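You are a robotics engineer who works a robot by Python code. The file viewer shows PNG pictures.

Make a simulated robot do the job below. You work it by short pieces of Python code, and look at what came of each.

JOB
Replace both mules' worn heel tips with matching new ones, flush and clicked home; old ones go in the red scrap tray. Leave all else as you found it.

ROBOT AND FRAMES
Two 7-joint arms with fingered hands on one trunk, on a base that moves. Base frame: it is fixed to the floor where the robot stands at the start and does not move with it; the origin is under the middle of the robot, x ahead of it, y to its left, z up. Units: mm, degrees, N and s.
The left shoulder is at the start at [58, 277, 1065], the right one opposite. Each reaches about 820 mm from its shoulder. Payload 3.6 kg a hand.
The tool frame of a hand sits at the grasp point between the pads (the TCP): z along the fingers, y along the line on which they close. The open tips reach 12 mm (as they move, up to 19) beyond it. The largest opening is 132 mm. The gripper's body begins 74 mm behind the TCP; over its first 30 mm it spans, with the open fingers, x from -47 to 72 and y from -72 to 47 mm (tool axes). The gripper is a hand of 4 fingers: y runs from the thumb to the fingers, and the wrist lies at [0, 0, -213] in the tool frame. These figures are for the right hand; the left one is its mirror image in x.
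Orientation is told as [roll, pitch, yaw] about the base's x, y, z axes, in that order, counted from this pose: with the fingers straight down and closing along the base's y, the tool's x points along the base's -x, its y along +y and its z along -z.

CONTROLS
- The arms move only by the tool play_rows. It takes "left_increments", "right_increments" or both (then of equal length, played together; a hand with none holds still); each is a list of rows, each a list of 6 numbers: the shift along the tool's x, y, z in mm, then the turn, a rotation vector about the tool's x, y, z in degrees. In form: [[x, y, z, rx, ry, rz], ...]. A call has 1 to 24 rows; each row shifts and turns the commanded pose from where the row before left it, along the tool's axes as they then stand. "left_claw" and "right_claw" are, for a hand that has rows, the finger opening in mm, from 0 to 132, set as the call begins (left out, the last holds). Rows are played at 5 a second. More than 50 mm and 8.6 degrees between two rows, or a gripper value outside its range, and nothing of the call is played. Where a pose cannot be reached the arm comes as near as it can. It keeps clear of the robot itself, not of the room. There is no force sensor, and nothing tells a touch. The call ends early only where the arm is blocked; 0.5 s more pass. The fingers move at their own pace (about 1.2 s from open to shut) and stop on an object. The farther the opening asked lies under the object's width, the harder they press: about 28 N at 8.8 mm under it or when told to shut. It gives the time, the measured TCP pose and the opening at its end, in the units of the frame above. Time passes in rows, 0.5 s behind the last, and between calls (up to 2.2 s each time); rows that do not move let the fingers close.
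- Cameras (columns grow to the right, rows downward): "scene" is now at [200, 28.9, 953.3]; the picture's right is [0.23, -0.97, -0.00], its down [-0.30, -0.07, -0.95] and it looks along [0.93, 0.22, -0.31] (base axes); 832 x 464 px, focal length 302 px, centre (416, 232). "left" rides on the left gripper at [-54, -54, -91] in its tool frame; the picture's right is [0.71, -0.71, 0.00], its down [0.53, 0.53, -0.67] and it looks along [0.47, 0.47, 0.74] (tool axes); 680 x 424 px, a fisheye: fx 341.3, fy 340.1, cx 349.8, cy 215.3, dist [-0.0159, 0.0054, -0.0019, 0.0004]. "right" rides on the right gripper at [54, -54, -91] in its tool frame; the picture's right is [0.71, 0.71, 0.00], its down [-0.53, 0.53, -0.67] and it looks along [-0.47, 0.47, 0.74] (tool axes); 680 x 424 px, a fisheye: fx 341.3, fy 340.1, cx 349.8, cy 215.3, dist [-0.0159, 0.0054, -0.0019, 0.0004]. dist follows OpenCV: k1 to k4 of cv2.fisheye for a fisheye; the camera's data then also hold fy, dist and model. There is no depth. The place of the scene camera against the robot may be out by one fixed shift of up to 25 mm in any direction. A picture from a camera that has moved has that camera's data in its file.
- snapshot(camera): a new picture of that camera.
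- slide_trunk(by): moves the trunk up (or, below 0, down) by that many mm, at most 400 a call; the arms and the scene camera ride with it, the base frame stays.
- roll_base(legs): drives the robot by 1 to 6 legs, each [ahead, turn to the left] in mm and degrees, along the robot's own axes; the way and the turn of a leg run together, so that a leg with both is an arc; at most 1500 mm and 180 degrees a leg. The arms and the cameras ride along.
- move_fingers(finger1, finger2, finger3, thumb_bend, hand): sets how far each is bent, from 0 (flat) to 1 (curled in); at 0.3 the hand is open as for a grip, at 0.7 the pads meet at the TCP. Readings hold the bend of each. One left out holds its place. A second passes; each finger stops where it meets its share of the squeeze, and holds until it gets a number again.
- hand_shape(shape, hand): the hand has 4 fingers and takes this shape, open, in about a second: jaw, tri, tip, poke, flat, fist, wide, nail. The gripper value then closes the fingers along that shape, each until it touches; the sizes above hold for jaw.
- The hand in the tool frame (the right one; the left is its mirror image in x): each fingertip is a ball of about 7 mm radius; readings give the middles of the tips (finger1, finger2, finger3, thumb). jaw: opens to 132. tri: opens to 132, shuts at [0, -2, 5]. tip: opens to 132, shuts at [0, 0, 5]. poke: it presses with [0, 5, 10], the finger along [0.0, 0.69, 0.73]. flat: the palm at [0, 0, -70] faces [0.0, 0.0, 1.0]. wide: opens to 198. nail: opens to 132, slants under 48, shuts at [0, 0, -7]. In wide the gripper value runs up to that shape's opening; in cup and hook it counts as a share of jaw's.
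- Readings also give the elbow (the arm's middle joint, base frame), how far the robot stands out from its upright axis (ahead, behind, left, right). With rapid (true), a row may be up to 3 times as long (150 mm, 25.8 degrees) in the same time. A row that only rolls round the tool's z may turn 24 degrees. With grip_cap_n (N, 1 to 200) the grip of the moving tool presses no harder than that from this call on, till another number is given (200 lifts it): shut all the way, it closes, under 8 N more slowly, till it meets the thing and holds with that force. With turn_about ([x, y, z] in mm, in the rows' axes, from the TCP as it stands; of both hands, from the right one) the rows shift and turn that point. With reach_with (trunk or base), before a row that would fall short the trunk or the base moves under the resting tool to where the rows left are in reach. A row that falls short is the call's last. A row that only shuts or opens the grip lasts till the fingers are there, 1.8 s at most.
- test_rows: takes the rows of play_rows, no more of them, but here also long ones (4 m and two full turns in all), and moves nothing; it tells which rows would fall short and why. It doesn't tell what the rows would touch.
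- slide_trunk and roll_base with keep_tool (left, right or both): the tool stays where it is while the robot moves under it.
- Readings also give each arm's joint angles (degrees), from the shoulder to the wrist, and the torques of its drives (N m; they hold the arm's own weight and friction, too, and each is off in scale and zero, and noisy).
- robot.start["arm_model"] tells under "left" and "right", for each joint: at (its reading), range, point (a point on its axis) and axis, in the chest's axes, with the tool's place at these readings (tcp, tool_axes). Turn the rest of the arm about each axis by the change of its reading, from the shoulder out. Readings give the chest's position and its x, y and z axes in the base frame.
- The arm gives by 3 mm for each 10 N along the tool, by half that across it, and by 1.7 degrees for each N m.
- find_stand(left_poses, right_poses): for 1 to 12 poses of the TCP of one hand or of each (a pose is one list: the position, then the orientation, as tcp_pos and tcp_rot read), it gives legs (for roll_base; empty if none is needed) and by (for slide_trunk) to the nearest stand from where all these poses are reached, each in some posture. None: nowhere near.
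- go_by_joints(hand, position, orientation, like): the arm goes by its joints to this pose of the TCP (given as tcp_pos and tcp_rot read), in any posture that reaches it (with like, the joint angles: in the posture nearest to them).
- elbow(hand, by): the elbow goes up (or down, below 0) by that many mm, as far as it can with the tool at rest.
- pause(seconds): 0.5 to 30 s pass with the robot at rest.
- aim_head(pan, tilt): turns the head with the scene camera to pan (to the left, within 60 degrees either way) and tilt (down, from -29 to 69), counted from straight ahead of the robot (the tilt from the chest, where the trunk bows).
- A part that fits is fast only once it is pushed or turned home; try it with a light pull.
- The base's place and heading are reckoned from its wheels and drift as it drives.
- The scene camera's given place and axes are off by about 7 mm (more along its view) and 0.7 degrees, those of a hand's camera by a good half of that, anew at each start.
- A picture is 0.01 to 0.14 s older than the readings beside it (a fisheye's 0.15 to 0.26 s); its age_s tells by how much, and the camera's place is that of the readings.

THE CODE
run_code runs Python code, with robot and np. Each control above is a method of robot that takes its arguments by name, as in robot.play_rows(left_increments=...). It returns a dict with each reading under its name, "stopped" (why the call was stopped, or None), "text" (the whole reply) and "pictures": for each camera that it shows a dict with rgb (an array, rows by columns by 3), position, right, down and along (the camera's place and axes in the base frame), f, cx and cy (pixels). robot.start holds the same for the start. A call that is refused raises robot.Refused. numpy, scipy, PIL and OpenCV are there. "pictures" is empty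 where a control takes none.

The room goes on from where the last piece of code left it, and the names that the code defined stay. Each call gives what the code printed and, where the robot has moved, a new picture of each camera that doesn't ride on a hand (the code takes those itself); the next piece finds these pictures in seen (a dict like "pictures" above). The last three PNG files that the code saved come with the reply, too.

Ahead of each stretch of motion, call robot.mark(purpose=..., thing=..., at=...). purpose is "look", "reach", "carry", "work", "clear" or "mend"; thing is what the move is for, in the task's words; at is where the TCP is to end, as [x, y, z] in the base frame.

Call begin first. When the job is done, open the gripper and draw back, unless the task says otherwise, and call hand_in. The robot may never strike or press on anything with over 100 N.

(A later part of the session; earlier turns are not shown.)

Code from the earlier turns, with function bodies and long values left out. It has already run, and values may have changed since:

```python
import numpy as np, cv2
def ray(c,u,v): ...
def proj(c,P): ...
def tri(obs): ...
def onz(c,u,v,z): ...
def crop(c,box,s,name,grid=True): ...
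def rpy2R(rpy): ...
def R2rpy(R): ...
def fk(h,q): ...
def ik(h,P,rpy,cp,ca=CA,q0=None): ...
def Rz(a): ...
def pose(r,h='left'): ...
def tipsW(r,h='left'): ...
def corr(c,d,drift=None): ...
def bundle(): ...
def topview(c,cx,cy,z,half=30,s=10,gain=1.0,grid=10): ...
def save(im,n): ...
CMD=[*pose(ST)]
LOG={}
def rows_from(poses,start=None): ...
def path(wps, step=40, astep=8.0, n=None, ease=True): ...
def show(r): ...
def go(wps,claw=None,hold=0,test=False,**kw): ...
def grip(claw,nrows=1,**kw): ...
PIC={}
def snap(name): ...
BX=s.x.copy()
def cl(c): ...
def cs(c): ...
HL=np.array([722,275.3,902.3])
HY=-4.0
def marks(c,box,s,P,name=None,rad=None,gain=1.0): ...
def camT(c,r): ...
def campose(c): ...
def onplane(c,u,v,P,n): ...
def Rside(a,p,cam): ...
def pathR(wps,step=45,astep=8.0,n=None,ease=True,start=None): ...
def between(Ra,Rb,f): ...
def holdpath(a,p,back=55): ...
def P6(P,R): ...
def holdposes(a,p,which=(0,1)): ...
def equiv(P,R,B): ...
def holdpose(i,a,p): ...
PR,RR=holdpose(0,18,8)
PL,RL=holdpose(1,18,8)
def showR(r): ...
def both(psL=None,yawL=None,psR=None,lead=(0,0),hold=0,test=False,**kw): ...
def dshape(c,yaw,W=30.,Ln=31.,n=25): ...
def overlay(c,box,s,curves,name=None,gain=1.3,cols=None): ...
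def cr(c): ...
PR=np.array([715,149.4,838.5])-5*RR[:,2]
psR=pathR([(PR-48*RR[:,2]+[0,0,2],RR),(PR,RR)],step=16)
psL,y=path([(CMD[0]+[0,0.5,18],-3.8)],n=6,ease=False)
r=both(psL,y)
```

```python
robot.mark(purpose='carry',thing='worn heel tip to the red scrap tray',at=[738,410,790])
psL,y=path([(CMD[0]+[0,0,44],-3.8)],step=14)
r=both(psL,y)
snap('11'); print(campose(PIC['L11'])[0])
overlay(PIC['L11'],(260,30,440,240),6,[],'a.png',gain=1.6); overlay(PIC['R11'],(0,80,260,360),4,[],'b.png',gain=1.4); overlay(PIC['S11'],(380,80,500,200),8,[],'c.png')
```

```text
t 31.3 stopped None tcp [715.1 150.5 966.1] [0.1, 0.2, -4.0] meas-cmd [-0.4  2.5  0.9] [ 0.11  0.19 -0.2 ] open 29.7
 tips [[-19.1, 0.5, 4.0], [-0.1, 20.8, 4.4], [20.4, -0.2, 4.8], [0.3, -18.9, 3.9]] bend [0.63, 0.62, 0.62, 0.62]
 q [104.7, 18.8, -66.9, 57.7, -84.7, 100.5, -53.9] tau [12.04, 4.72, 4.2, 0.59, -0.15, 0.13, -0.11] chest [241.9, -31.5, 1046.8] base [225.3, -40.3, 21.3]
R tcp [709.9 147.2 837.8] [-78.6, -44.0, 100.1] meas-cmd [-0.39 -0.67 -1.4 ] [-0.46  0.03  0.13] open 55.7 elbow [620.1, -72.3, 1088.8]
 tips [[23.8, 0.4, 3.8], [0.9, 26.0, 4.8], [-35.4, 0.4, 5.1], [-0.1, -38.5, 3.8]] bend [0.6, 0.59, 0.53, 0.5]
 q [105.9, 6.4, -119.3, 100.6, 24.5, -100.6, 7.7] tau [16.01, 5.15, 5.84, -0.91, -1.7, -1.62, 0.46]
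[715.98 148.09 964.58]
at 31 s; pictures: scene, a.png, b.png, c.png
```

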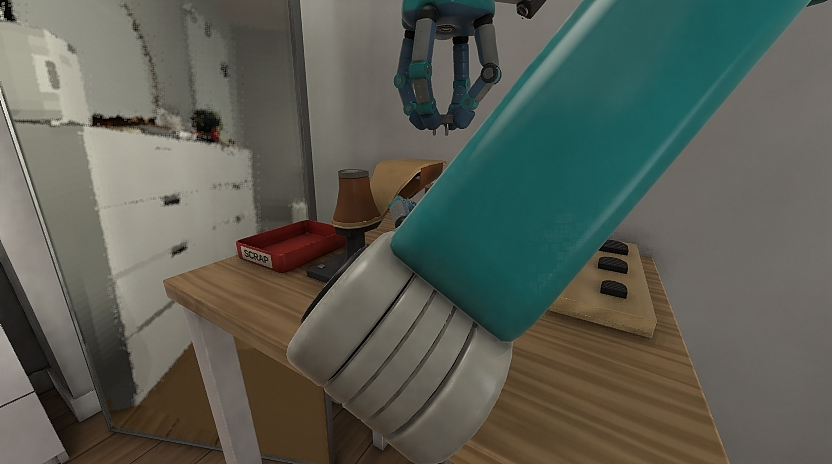

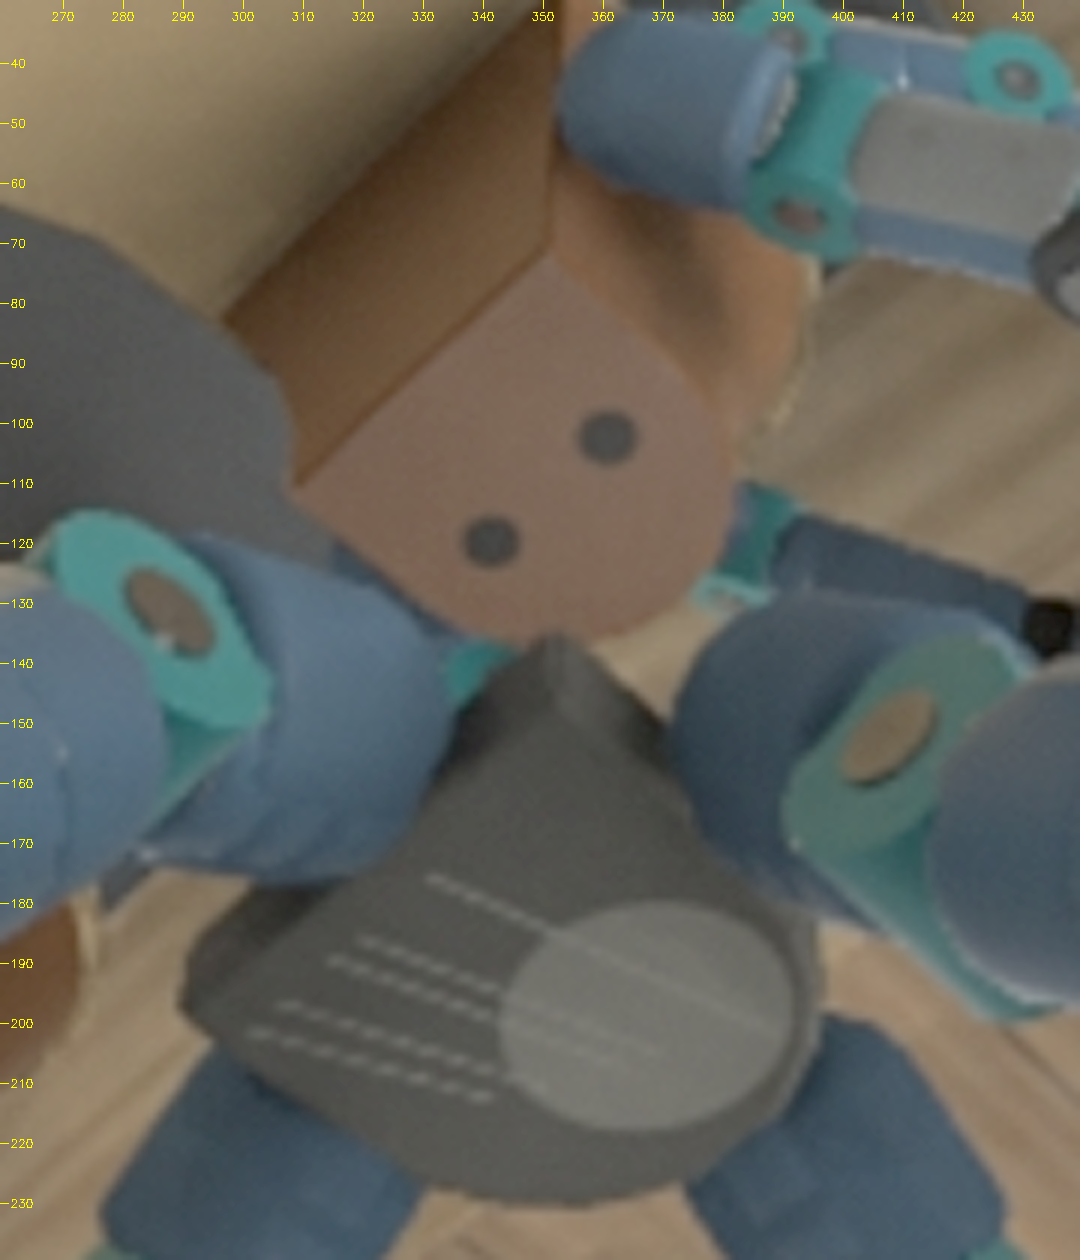

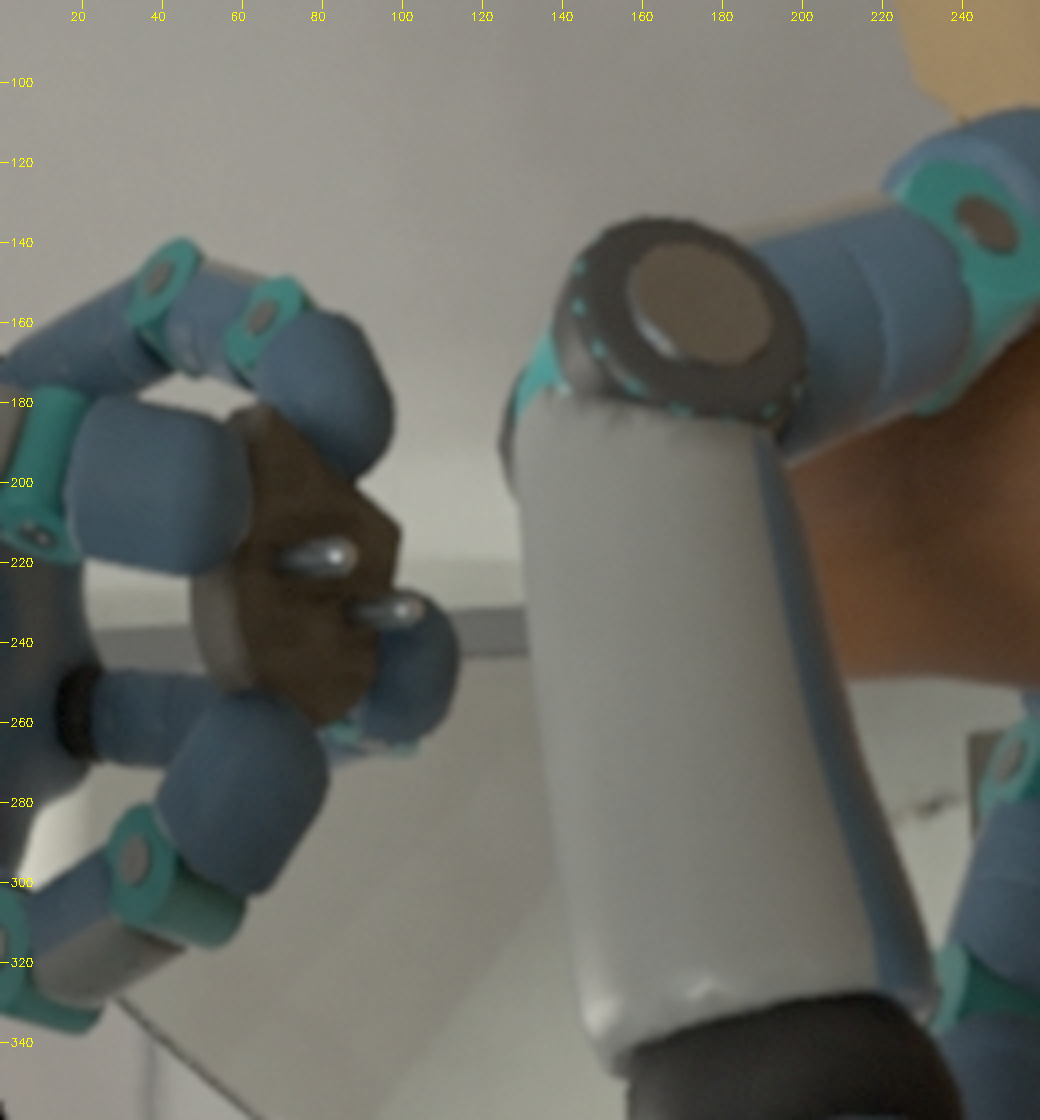

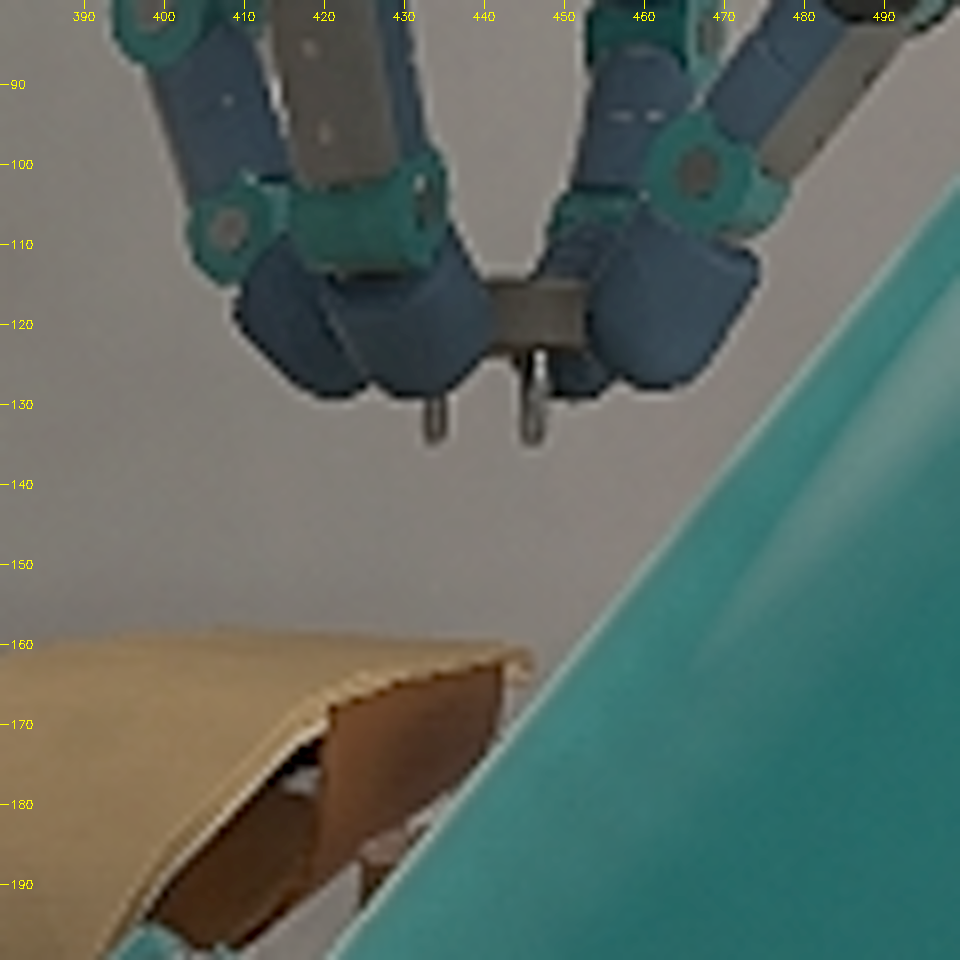

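```python
def cs(c,hd=None):
    hd=LOG['last']['robot x, y, heading'][2] if hd is None else hd
    cc=dict(c); cc['position']=np.array(c['position'])+Rz(hd)@BX[21:24]; return corr(cc,BX[0:6])
TC=np.array([745,414,787.5])
def rect(c,yaw,a,b): return np.array(c)+np.array([[a,b,0],[a,-b,0],[-a,-b,0],[-a,b,0],[a,b,0]])@Rz(yaw).T
overlay(cs(PIC['S11']),(220,150,400,300),6,[rect(TC,-2,70,53),rect(TC-[0,0,32],-2,70,53),dshape(HL+[1.5,-2,0],HY)],'a.png')
save(topview(cl(PIC['L11']),715,149,894.3,half=22,s=20,gain=1.5,grid=5),'b.png')
psL,yL=path([([730,290,965],12),([752,400,925],34,1,-4),([758,412,850],41,1,-5),([758,412,784],41,1,-5)],step=38)
PL=np.array([724,273.3,838.5])-5*RL[:,2]
psR=pathR([(PR-52*RR[:,2],RR),((PR+PL)/2-64*RR[:,2],RR),(PL-56*RL[:,2],RL)],step=22)
print(len(psL),len(psR))
both(psL,yL,psR,lead=(0,3),test=True)
print(psL[-1][1][:,2])
```

```text
12 10
13 every row is in reach
left fingertips at the last pose, as now bent (base frame): [[774.0, 426.0, 783.0], [745.0, 429.0, 781.0], [744.0, 400.0, 779.0], [771.0, 400.0, 781.0]]
right fingertips at the last pose, as now bent (base frame): [[671.0, 238.0, 831.0], [660.0, 272.0, 830.0], [665.0, 280.0, 872.0], [680.0, 231.0, 874.0]]
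[ 0.05  0.07 -1.  ]
at 31 s; pictures: scene, a.png, b.png
```

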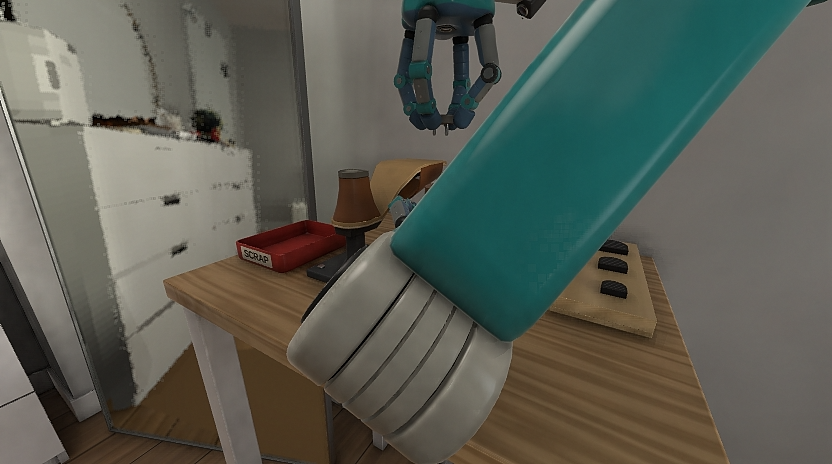

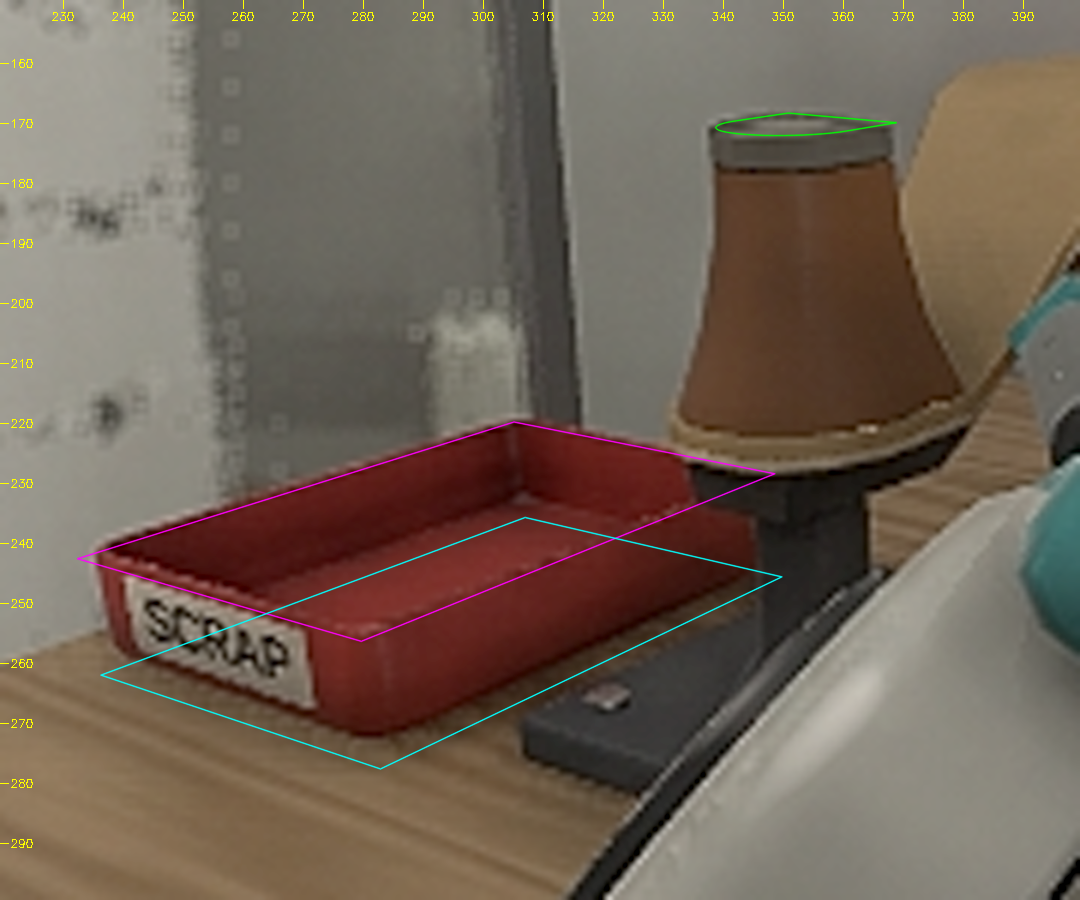

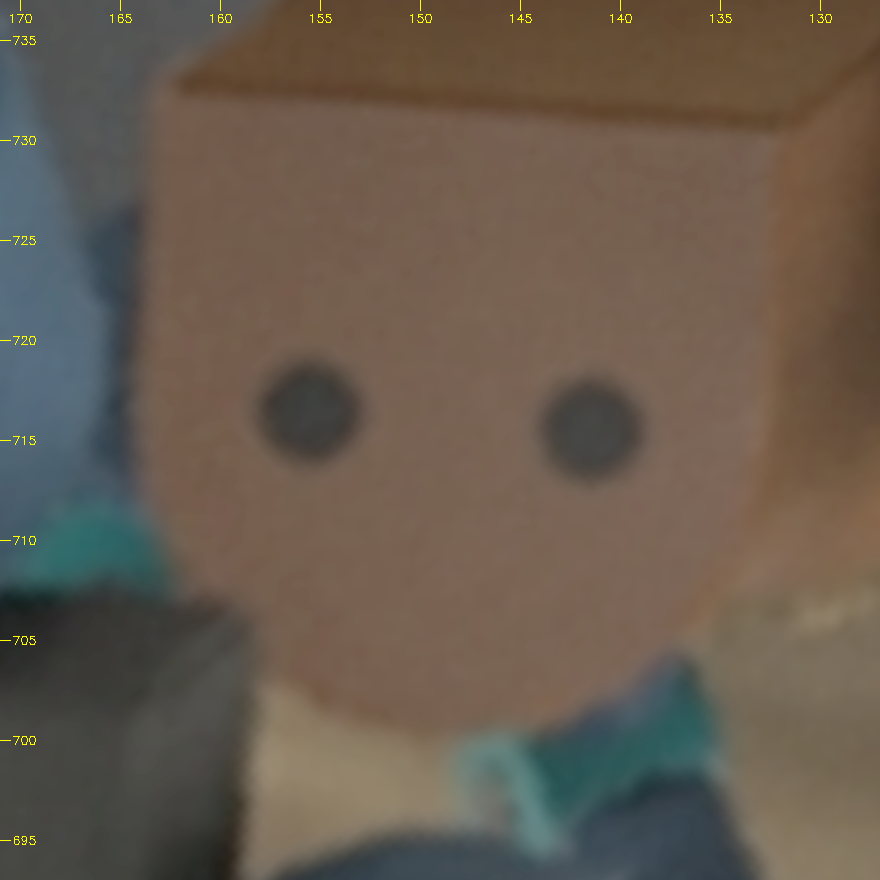

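```python
psL,yL=path([([730,290,965],12),([752,400,925],34,1,-4),([758,412,850],41,1,-5),([758,412,787],41,1,-5)],step=38)
psR=pathR([(PR-58*RR[:,2],RR),((PR+PL)/2-72*RR[:,2],RR),(PL-58*RL[:,2],RL)],step=24)
both(psL,yL,psR,lead=(0,3),test=True)
r=both(psL,yL,psR,lead=(0,3),right_claw=96)
snap('12'); print(campose(PIC['L12'])[0])
crop(PIC['L12'],(0,0,680,424),2,'l.png',False); crop(PIC['R12'],(0,0,680,424),2,'r.png',False)
```

```text
13 every row is in reach
left fingertips at the last pose, as now bent (base frame): [[774.0, 426.0, 786.0], [745.0, 429.0, 784.0], [744.0, 400.0, 782.0], [771.0, 400.0, 784.0]]
right fingertips at the last pose, as now bent (base frame): [[670.0, 238.0, 831.0], [658.0, 272.0, 830.0], [663.0, 280.0, 872.0], [678.0, 230.0, 874.0]]
t 35.7 stopped None tcp [758.7 412.9 786.9] [1.0, -5.0, 41.0] meas-cmd [ 0.7  0.9 -0.1] [0. 0. 0.] open 29.3
 tips [[-17.6, 0.2, 3.7], [-0.1, 20.8, 4.4], [20.4, -0.2, 4.8], [0.3, -18.9, 3.9]] bend [0.63, 0.62, 0.62, 0.62]
 q [85.9, 26.6, -74.6, 33.2, -94.8, 80.7, -46.5] tau [13.18, 4.94, 2.9, 1.06, -0.1, 0.08, -0.2] chest [242.5, -33.4, 1047.9] base [225.3, -40.3, 21.3]
R tcp [661.9 252.9 848.5] [-78.5, -44.5, 100.1] meas-cmd [-2.77 -1.12  1.23] [0.02 0.19 0.2 ] open 97.2 elbow [548.8, -85.5, 875.5]
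 tips [[54.6, 0.0, 5.6], [-0.2, 54.6, 5.3], [-53.2, -0.1, 5.4], [-0.1, -53.8, 4.8]] bend [0.41, 0.41, 0.41, 0.41]
 q [62.1, -8.0, -71.5, 77.3, -30.9, -94.9, -48.6] tau [10.2, -1.51, 4.32, 3.84, -0.54, -0.01, 0.14]
[757.93 411.78 784.18]
at 36 s; pictures: scene, l.png, r.png
```

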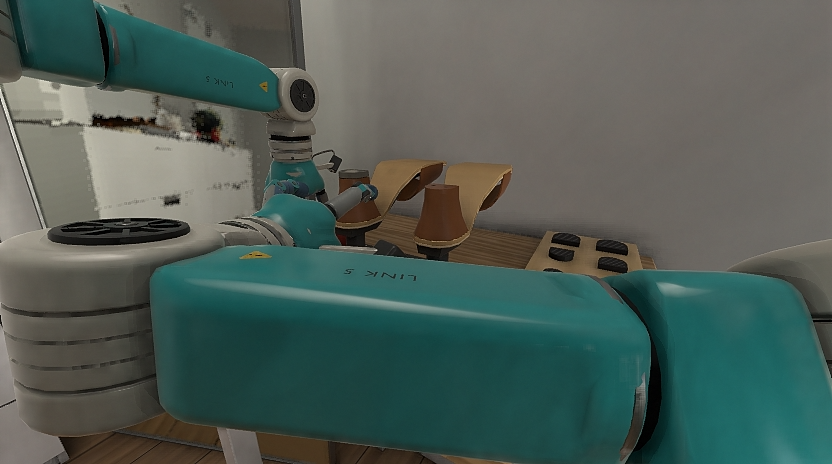

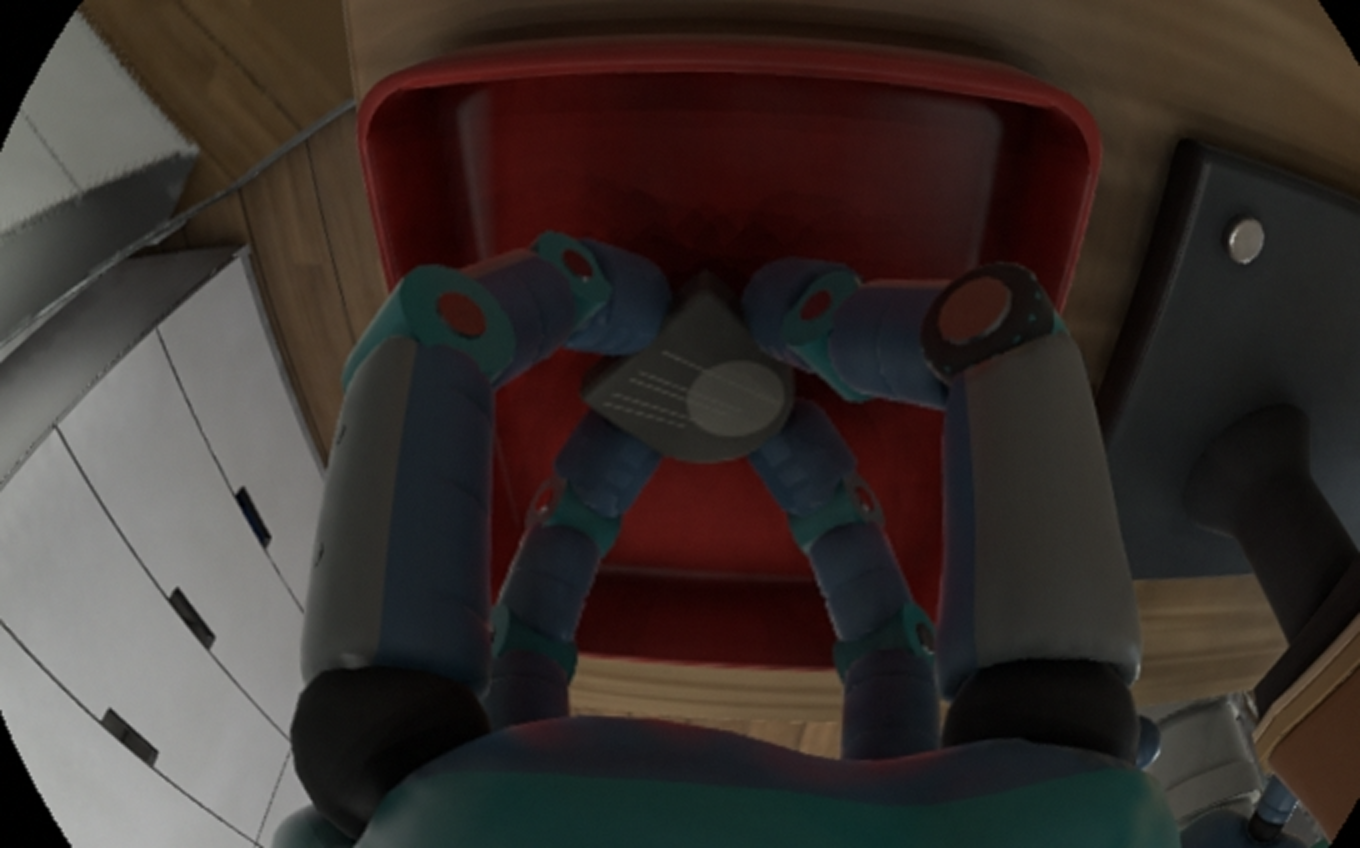

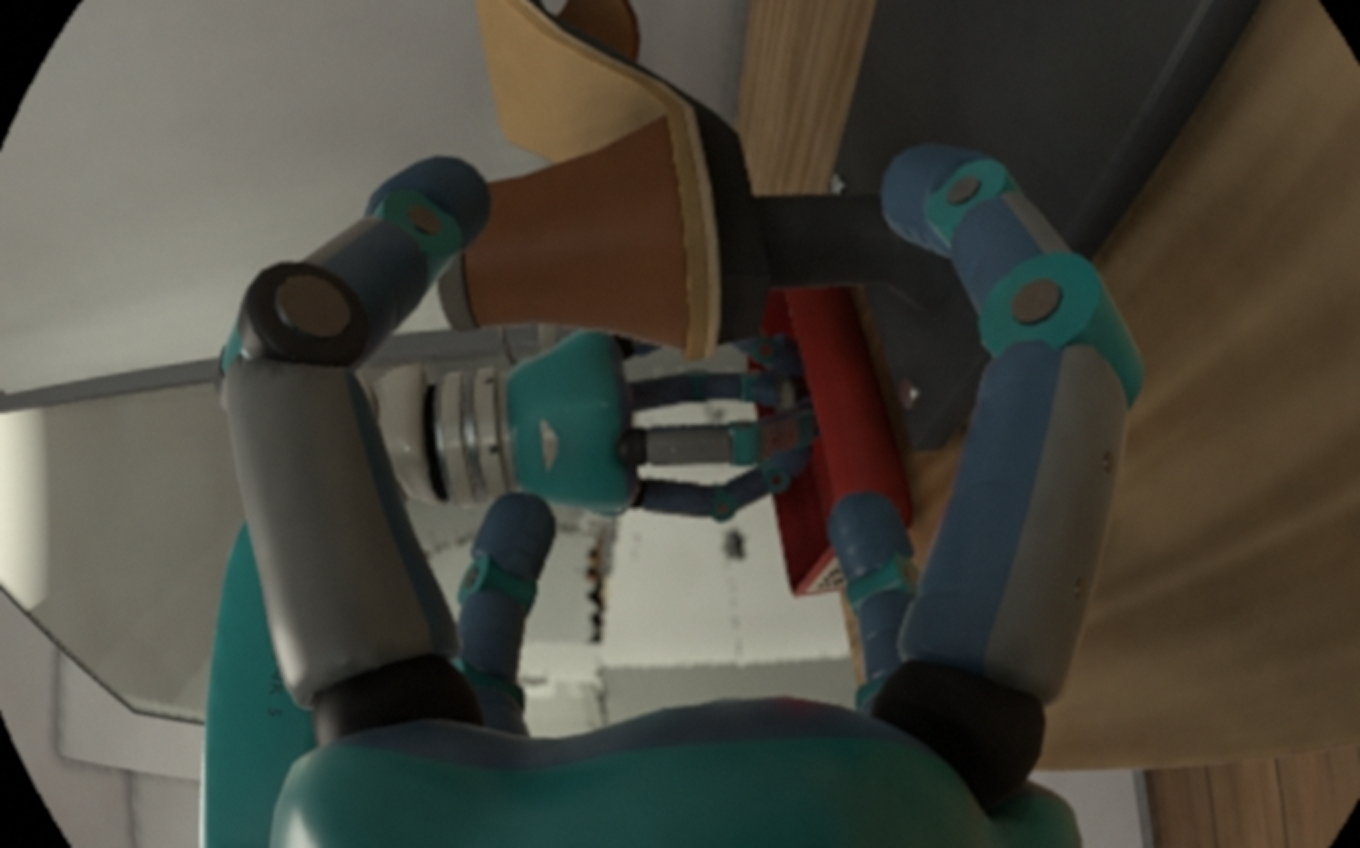

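```python
robot.mark(purpose='clear',thing='worn heel tip in the scrap tray',at=[758,412,787])
r=both(hold=1,left_claw=56)
snap('13a')
robot.mark(purpose='reach',thing='worn heel tip of the left mule',at=[724,272.5,903.3])
psL,yL=path([([757,410,860],38,1,-5),([745,375,945],22,0.5,-2.5),([728,305,958],3),([724.3,272.5,948],-4)],step=36)
r=both(psL,yL)
snap('13'); print(campose(PIC['L13'])[0])
crop(PIC['L13a'],(0,0,680,424),1.5,'l.png',False)
save(topview(cl(PIC['L13']),724,273,902.3,half=25,s=16,gain=1.4,grid=5),'a.png')
H=np.array([724,273.3,902.3])
overlay(cr(PIC['R13']),(190,20,480,230),4,[dshape(H,HY),dshape(H-[0,0,8],HY),np.array([[723,273.3,770],[723,273.3,842]])],'b.png')
```

```text
t 37.0 stopped None tcp [757.3 412.7 785.7] [0.9, -5.1, 41.0] meas-cmd [-0.7  0.7 -1.3] [-0.01 -0.14 -0.01] open 55.1
 tips [[-33.2, -0.8, 5.2], [0.4, 34.9, 4.9], [34.6, -0.3, 4.7], [-0.4, -33.3, 4.7]] bend [0.53, 0.53, 0.53, 0.53]
 q [86.0, 26.6, -74.6, 33.4, -94.7, 80.7, -46.4] tau [13.19, 5.05, 2.7, 0.85, -0.17, 0.1, -0.17] chest [242.5, -33.3, 1047.9] base [225.3, -40.3, 21.3]
R tcp [661.7 254.4 848.4] [-78.4, -44.5, 100.0] meas-cmd [-2.97  0.38  1.13] [0.01 0.26 0.17] open 97.2 elbow [549.8, -88.5, 877.7]
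 tips [[54.6, 0.0, 5.6], [-0.2, 54.6, 5.3], [-53.2, -0.1, 5.4], [-0.1, -53.8, 4.8]] bend [0.41, 0.41, 0.41, 0.41]
 q [62.1, -8.0, -71.5, 77.3, -30.9, -94.9, -48.5] tau [10.59, -1.5, 4.35, 3.68, -0.6, 0.0, 0.17]
t 39.4 stopped None tcp [726.1 273.4 947.5] [0.0, -0.1, -4.4] meas-cmd [ 1.8  0.9 -0.5] [-0.01 -0.1  -0.4 ] open 55.6
 tips [[-34.0, -0.2, 6.1], [-0.5, 33.6, 5.1], [34.3, 0.1, 5.6], [-0.4, -33.3, 4.7]] bend [0.53, 0.53, 0.53, 0.53]
 q [99.6, 30.8, -69.1, 57.7, -85.6, 98.9, -67.4] tau [12.53, 4.07, 4.1, 0.63, -0.22, 0.21, -0.09] chest [242.4, -33.4, 1047.9] base [225.3, -40.2, 21.3]
R tcp [661.7 254.3 848.4] [-78.4, -44.5, 100.0] meas-cmd [-2.97  0.28  1.13] [0.01 0.26 0.17] open 97.2 elbow [549.8, -88.5, 877.7]
 tips [[54.6, 0.0, 5.6], [-0.2, 54.6, 5.3], [-53.2, -0.1, 5.4], [-0.1, -53.8, 4.8]] bend [0.41, 0.41, 0.41, 0.41]
 q [62.1, -8.0, -71.5, 77.3, -30.9, -94.9, -48.5] tau [10.67, -1.9, 4.31, 3.72, -0.62, 0.0, 0.17]
[724.5  273.72 947.94]
at 39 s; pictures: scene, l.png, a.png, b.png
```

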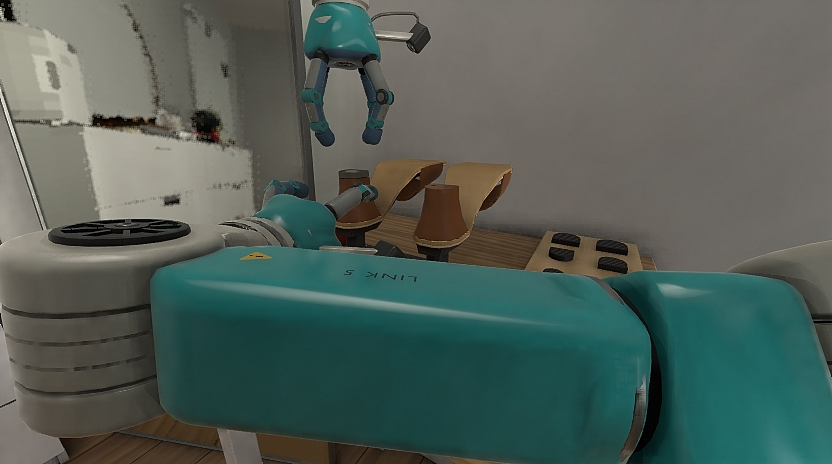

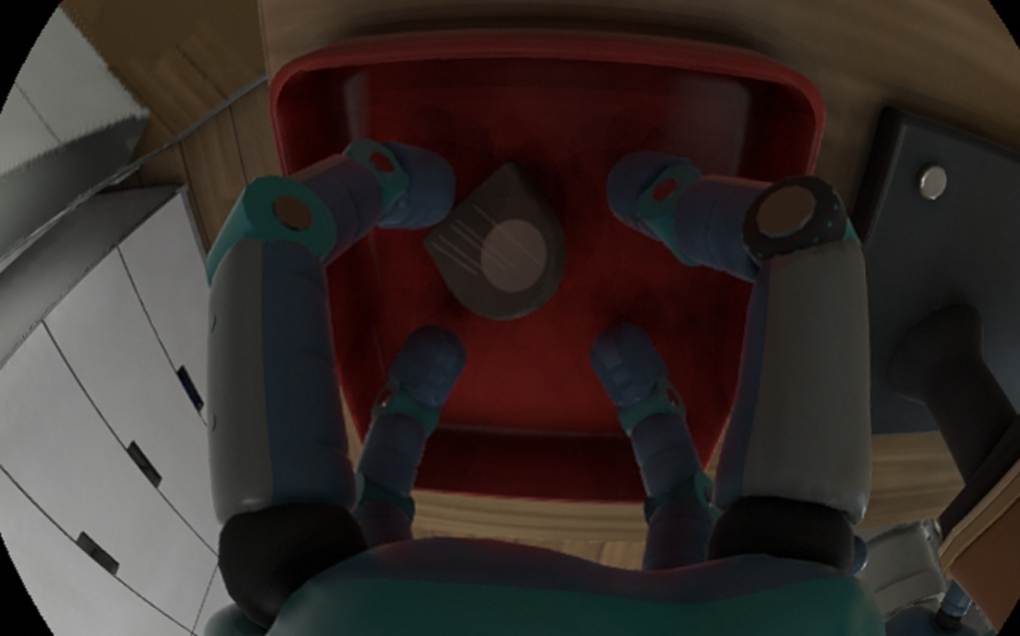

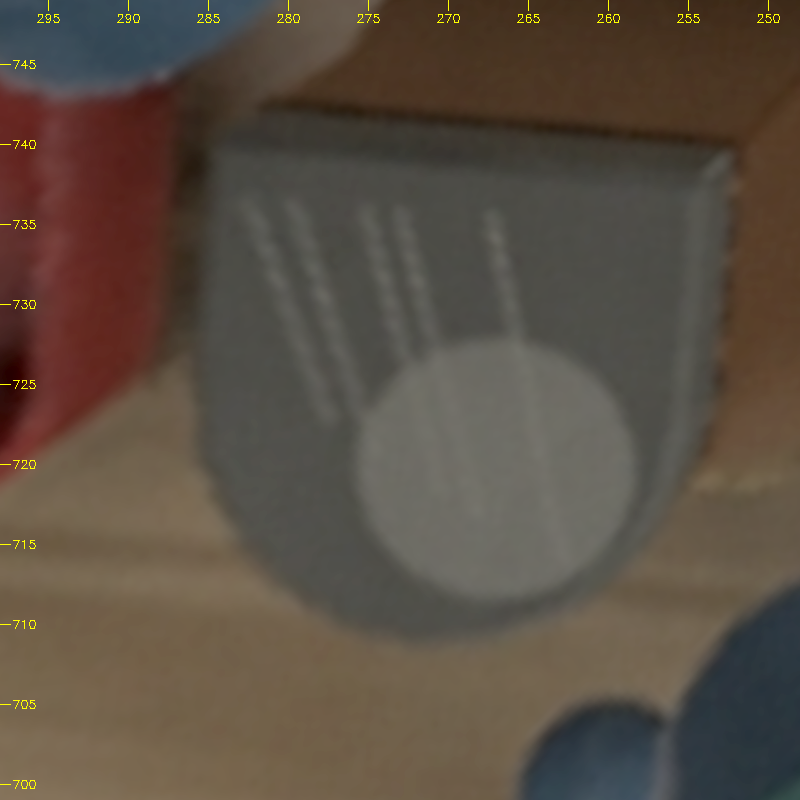

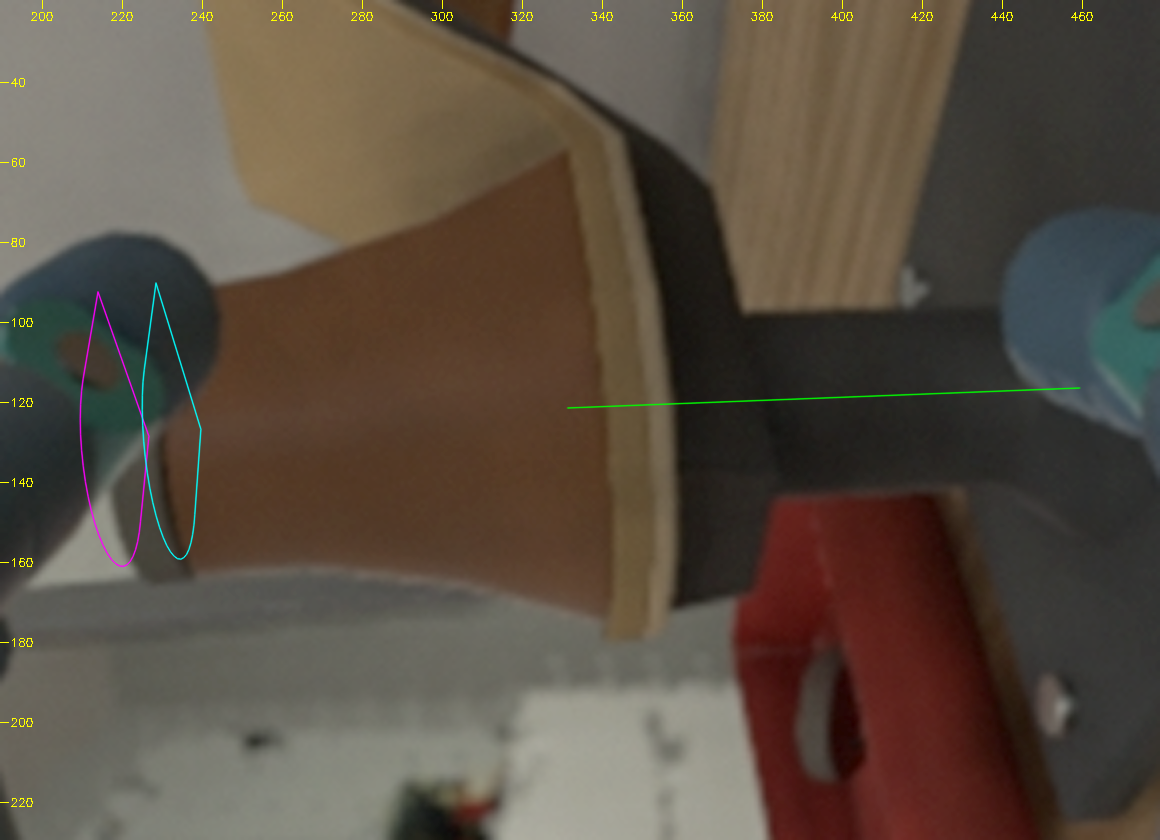

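```python
PL=np.array([724.3,272,838.5])-5*RL[:,2]
robot.mark(purpose='reach',thing='heel of the left mule (right hand) and its worn tip (left hand)',at=[float(v) for v in PL])
psR=pathR([(PL,RL)],step=15)
psL,y=path([([723.3,270.5,930],-3.8),([723.2,270.3,903.2],-3.8)],step=12)
both(psL,y,psR,test=True)
r=both(psL,y,psR)
snap('14'); print(campose(PIC['L14'])[0]); print(tipsW(r,'right'))
crop(PIC['L14'],(0,0,680,424),2,'l.png',False); crop(PIC['R14'],(0,0,680,424),2,'r.png',False)
```

```text
5 every row is in reach
left fingertips at the last pose, as now bent (base frame): [[758.0, 269.0, 898.0], [726.0, 305.0, 899.0], [689.0, 274.0, 899.0], [721.0, 237.0, 899.0]]
right fingertips at the last pose, as now bent (base frame): [[730.0, 234.0, 801.0], [705.0, 307.0, 801.0], [716.0, 310.0, 877.0], [739.0, 237.0, 877.0]]
t 40.8 stopped None tcp [723.5 271.5 902.6] [0.0, 0.0, -4.3] meas-cmd [ 0.3  1.2 -0.6] [ 0.   0.  -0.5] open 55.6
 tips [[-34.0, -0.2, 6.1], [-0.5, 33.6, 5.1], [34.3, 0.1, 5.6], [-0.4, -33.3, 4.7]] bend [0.53, 0.53, 0.53, 0.53]
 q [95.5, 30.7, -70.5, 61.0, -87.5, 94.8, -65.6] tau [12.23, 4.65, 4.01, 0.89, -0.11, 0.12, -0.17] chest [242.4, -33.3, 1047.9] base [225.3, -40.3, 21.3]
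R tcp [717.1 271.3 841.2] [-78.5, -44.5, 100.1] meas-cmd [-2.49  0.83  2.  ] [0.02 0.19 0.2 ] open 97.2 elbow [556.8, -81.2, 891.5]
 tips [[54.6, 0.0, 5.6], [-0.2, 54.6, 5.3], [-53.2, -0.1, 5.4], [-0.1, -53.8, 4.8]] bend [0.41, 0.41, 0.41, 0.41]
 q [65.0, -7.9, -68.3, 66.1, -29.1, -84.6, -45.7] tau [11.58, -0.62, 4.16, 3.7, -0.53, 0.0, 0.16]
[722.86 271.35 904.22]
[[729.19 234.69 802.13]
 [704.76 308.09 802.42]
 [715.55 310.26 877.79]
 [738.64 238.36 878.19]]
at 41 s; pictures: scene, l.png, r.png
```

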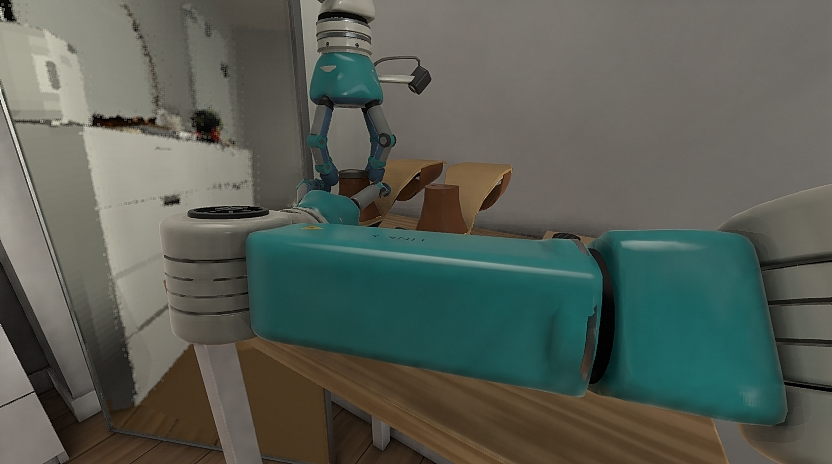

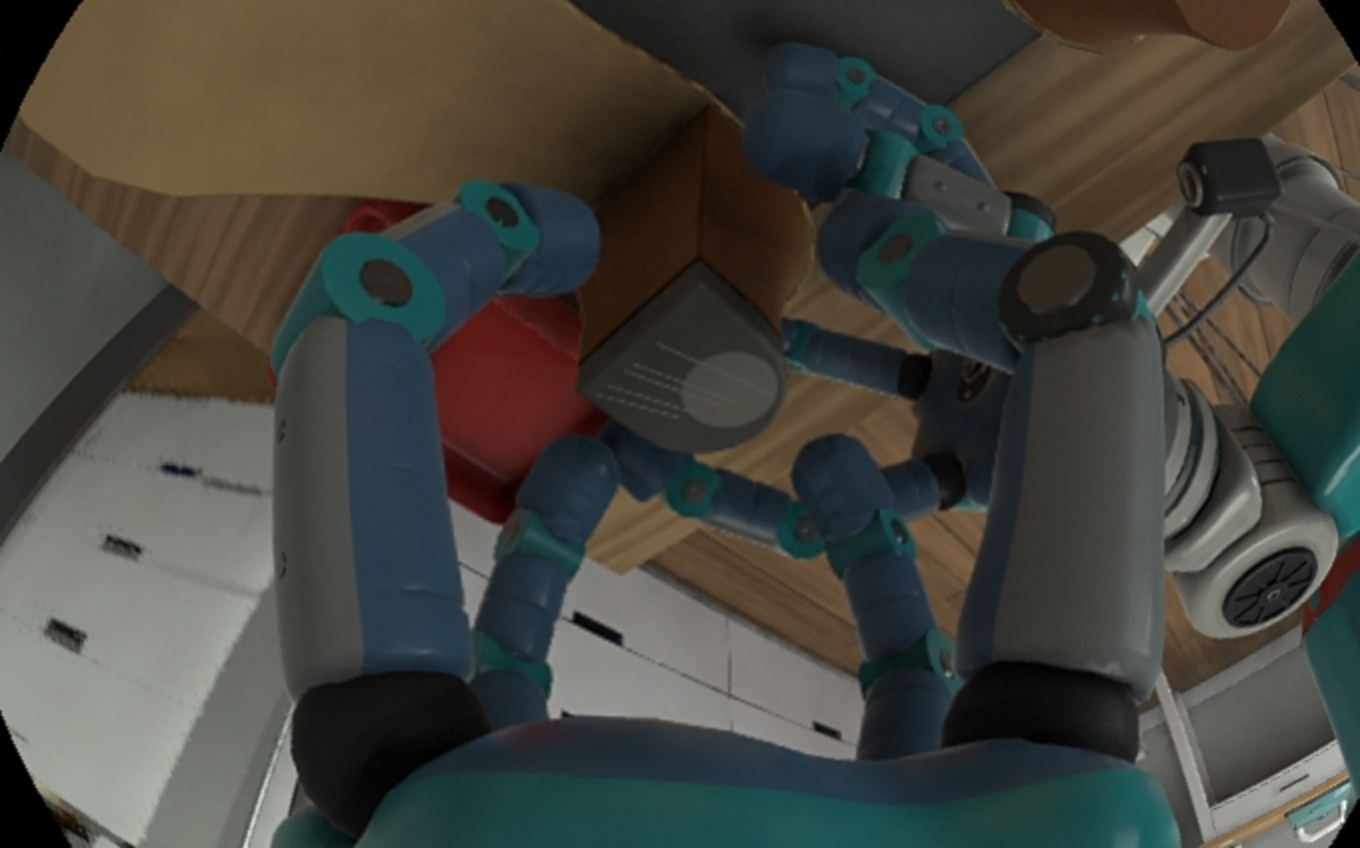

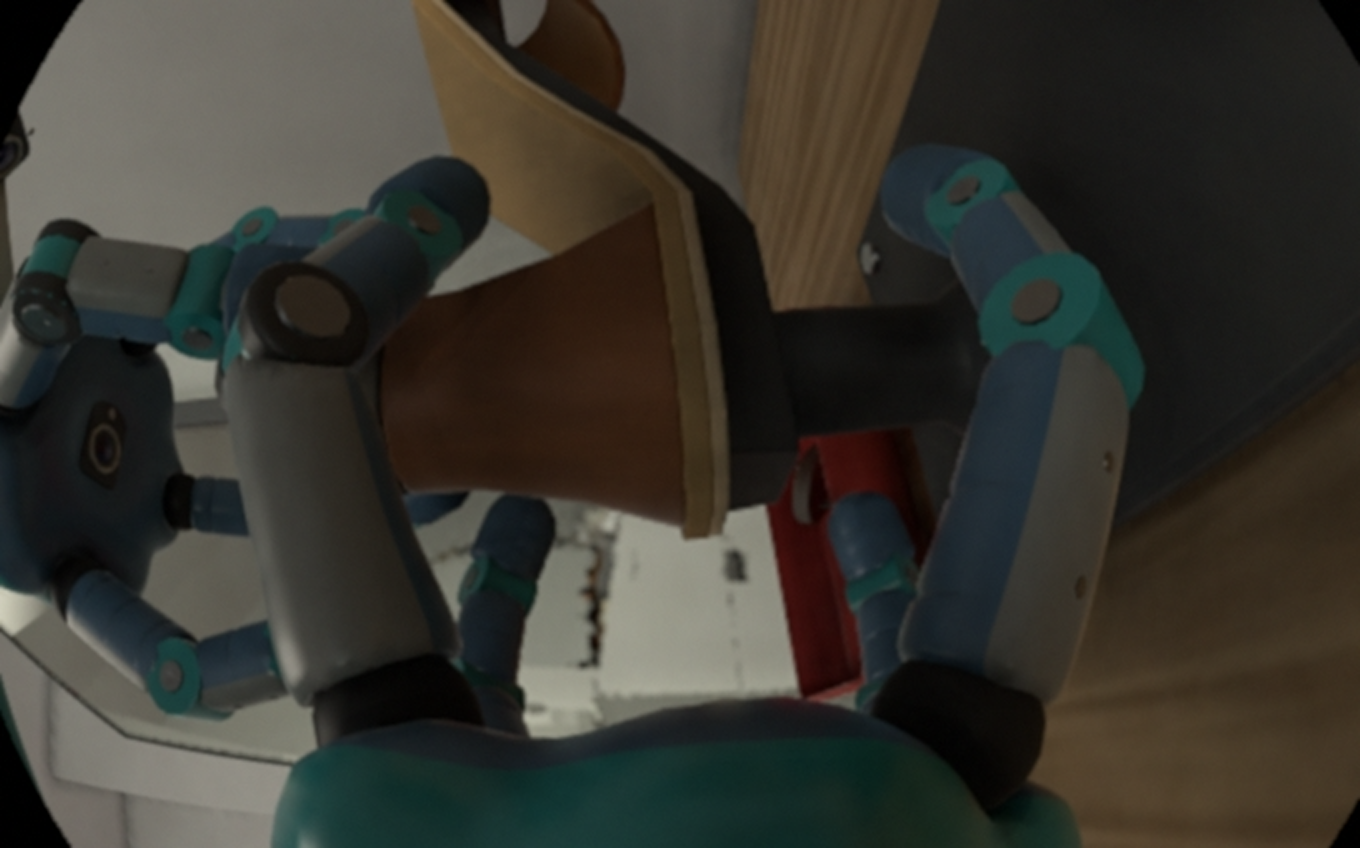

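```python
robot.mark(purpose='work',thing='hold the left mule on its last and pull its worn heel tip out',at=[723.2,270.5,922])
r=both(hold=1,left_claw=0,right_claw=0)
snap('15')
ok=26<r['left_opening']<34 and 50<r['right_opening']<70
if ok:
    psL,y=path([(CMD[0]+[0,0,18],-3.8)],n=6,ease=False)
    r=both(psL,y)
snap('16'); print(campose(PIC['L16'])[0])
crop(PIC['L16'],(0,0,680,424),2,'l.png',False); overlay(PIC['S16'],(290,120,410,240),8,[],'c.png')
```

```text
t 43.1 stopped None tcp [724.  270.5 904. ] [0.1, -0.1, -4.1] meas-cmd [0.8 0.2 0.8] [ 0.09 -0.11 -0.3 ] open 27.4
 tips [[-19.7, 0.5, 4.4], [0.0, 22.1, 4.6], [18.8, 0.2, 4.3], [-0.4, -15.4, 4.0]] bend [0.63, 0.61, 0.63, 0.63]
 q [95.4, 30.7, -70.5, 61.0, -87.5, 94.8, -65.5] tau [13.76, 4.93, 4.44, 0.97, -0.08, 0.04, -0.19] chest [242.5, -33.1, 1047.8] base [225.3, -40.3, 21.3]
R tcp [717.4 271.4 840.5] [-78.4, -44.5, 100.0] meas-cmd [-2.19  0.93  1.3 ] [0.01 0.26 0.17] open 58.0 elbow [557.6, -83.2, 890.4]
 tips [[27.0, 0.3, 5.6], [0.1, 30.1, 6.4], [-40.2, 0.1, 5.1], [0.1, -39.7, 5.8]] bend [0.57, 0.56, 0.5, 0.5]
 q [65.0, -7.9, -68.3, 66.1, -29.1, -84.6, -45.7] tau [11.61, -1.08, 4.28, 3.31, -0.8, -0.27, 0.19]
t 44.9 stopped None tcp [722.5 271.2 923. ] [0.0, -0.1, -4.1] meas-cmd [-0.7  0.9  1.8] [-0.01 -0.1  -0.3 ] open 27.4
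 tips [[-19.7, 0.5, 4.4], [0.0, 22.1, 4.6], [18.8, 0.2, 4.3], [-0.4, -15.4, 4.0]] bend [0.63, 0.61, 0.63, 0.63]
 q [97.1, 31.0, -69.8, 60.4, -86.6, 96.5, -65.8] tau [12.97, 4.44, 4.19, 0.73, -0.03, 0.28, -0.18] chest [242.9, -33.2, 1047.8] base [225.3, -40.2, 21.3]
R tcp [718.4 270.  839.2] [-78.4, -44.2, 99.7] meas-cmd [-1.19 -0.47  0.  ] [-0.29  0.21 -0.13] open 53.7 elbow [556.8, -82.3, 890.2]
 tips [[23.9, -0.4, 3.6], [0.2, 27.0, 4.2], [-38.1, 0.6, 5.2], [-0.2, -35.6, 4.2]] bend [0.61, 0.58, 0.51, 0.51]
 q [65.0, -8.0, -68.4, 65.8, -29.1, -84.8, -45.7] tau [15.54, -2.79, 4.86, 5.6, -1.98, 0.75, 0.3]
[723.68 271.44 921.37]
at 45 s; pictures: scene, l.png, c.png
```

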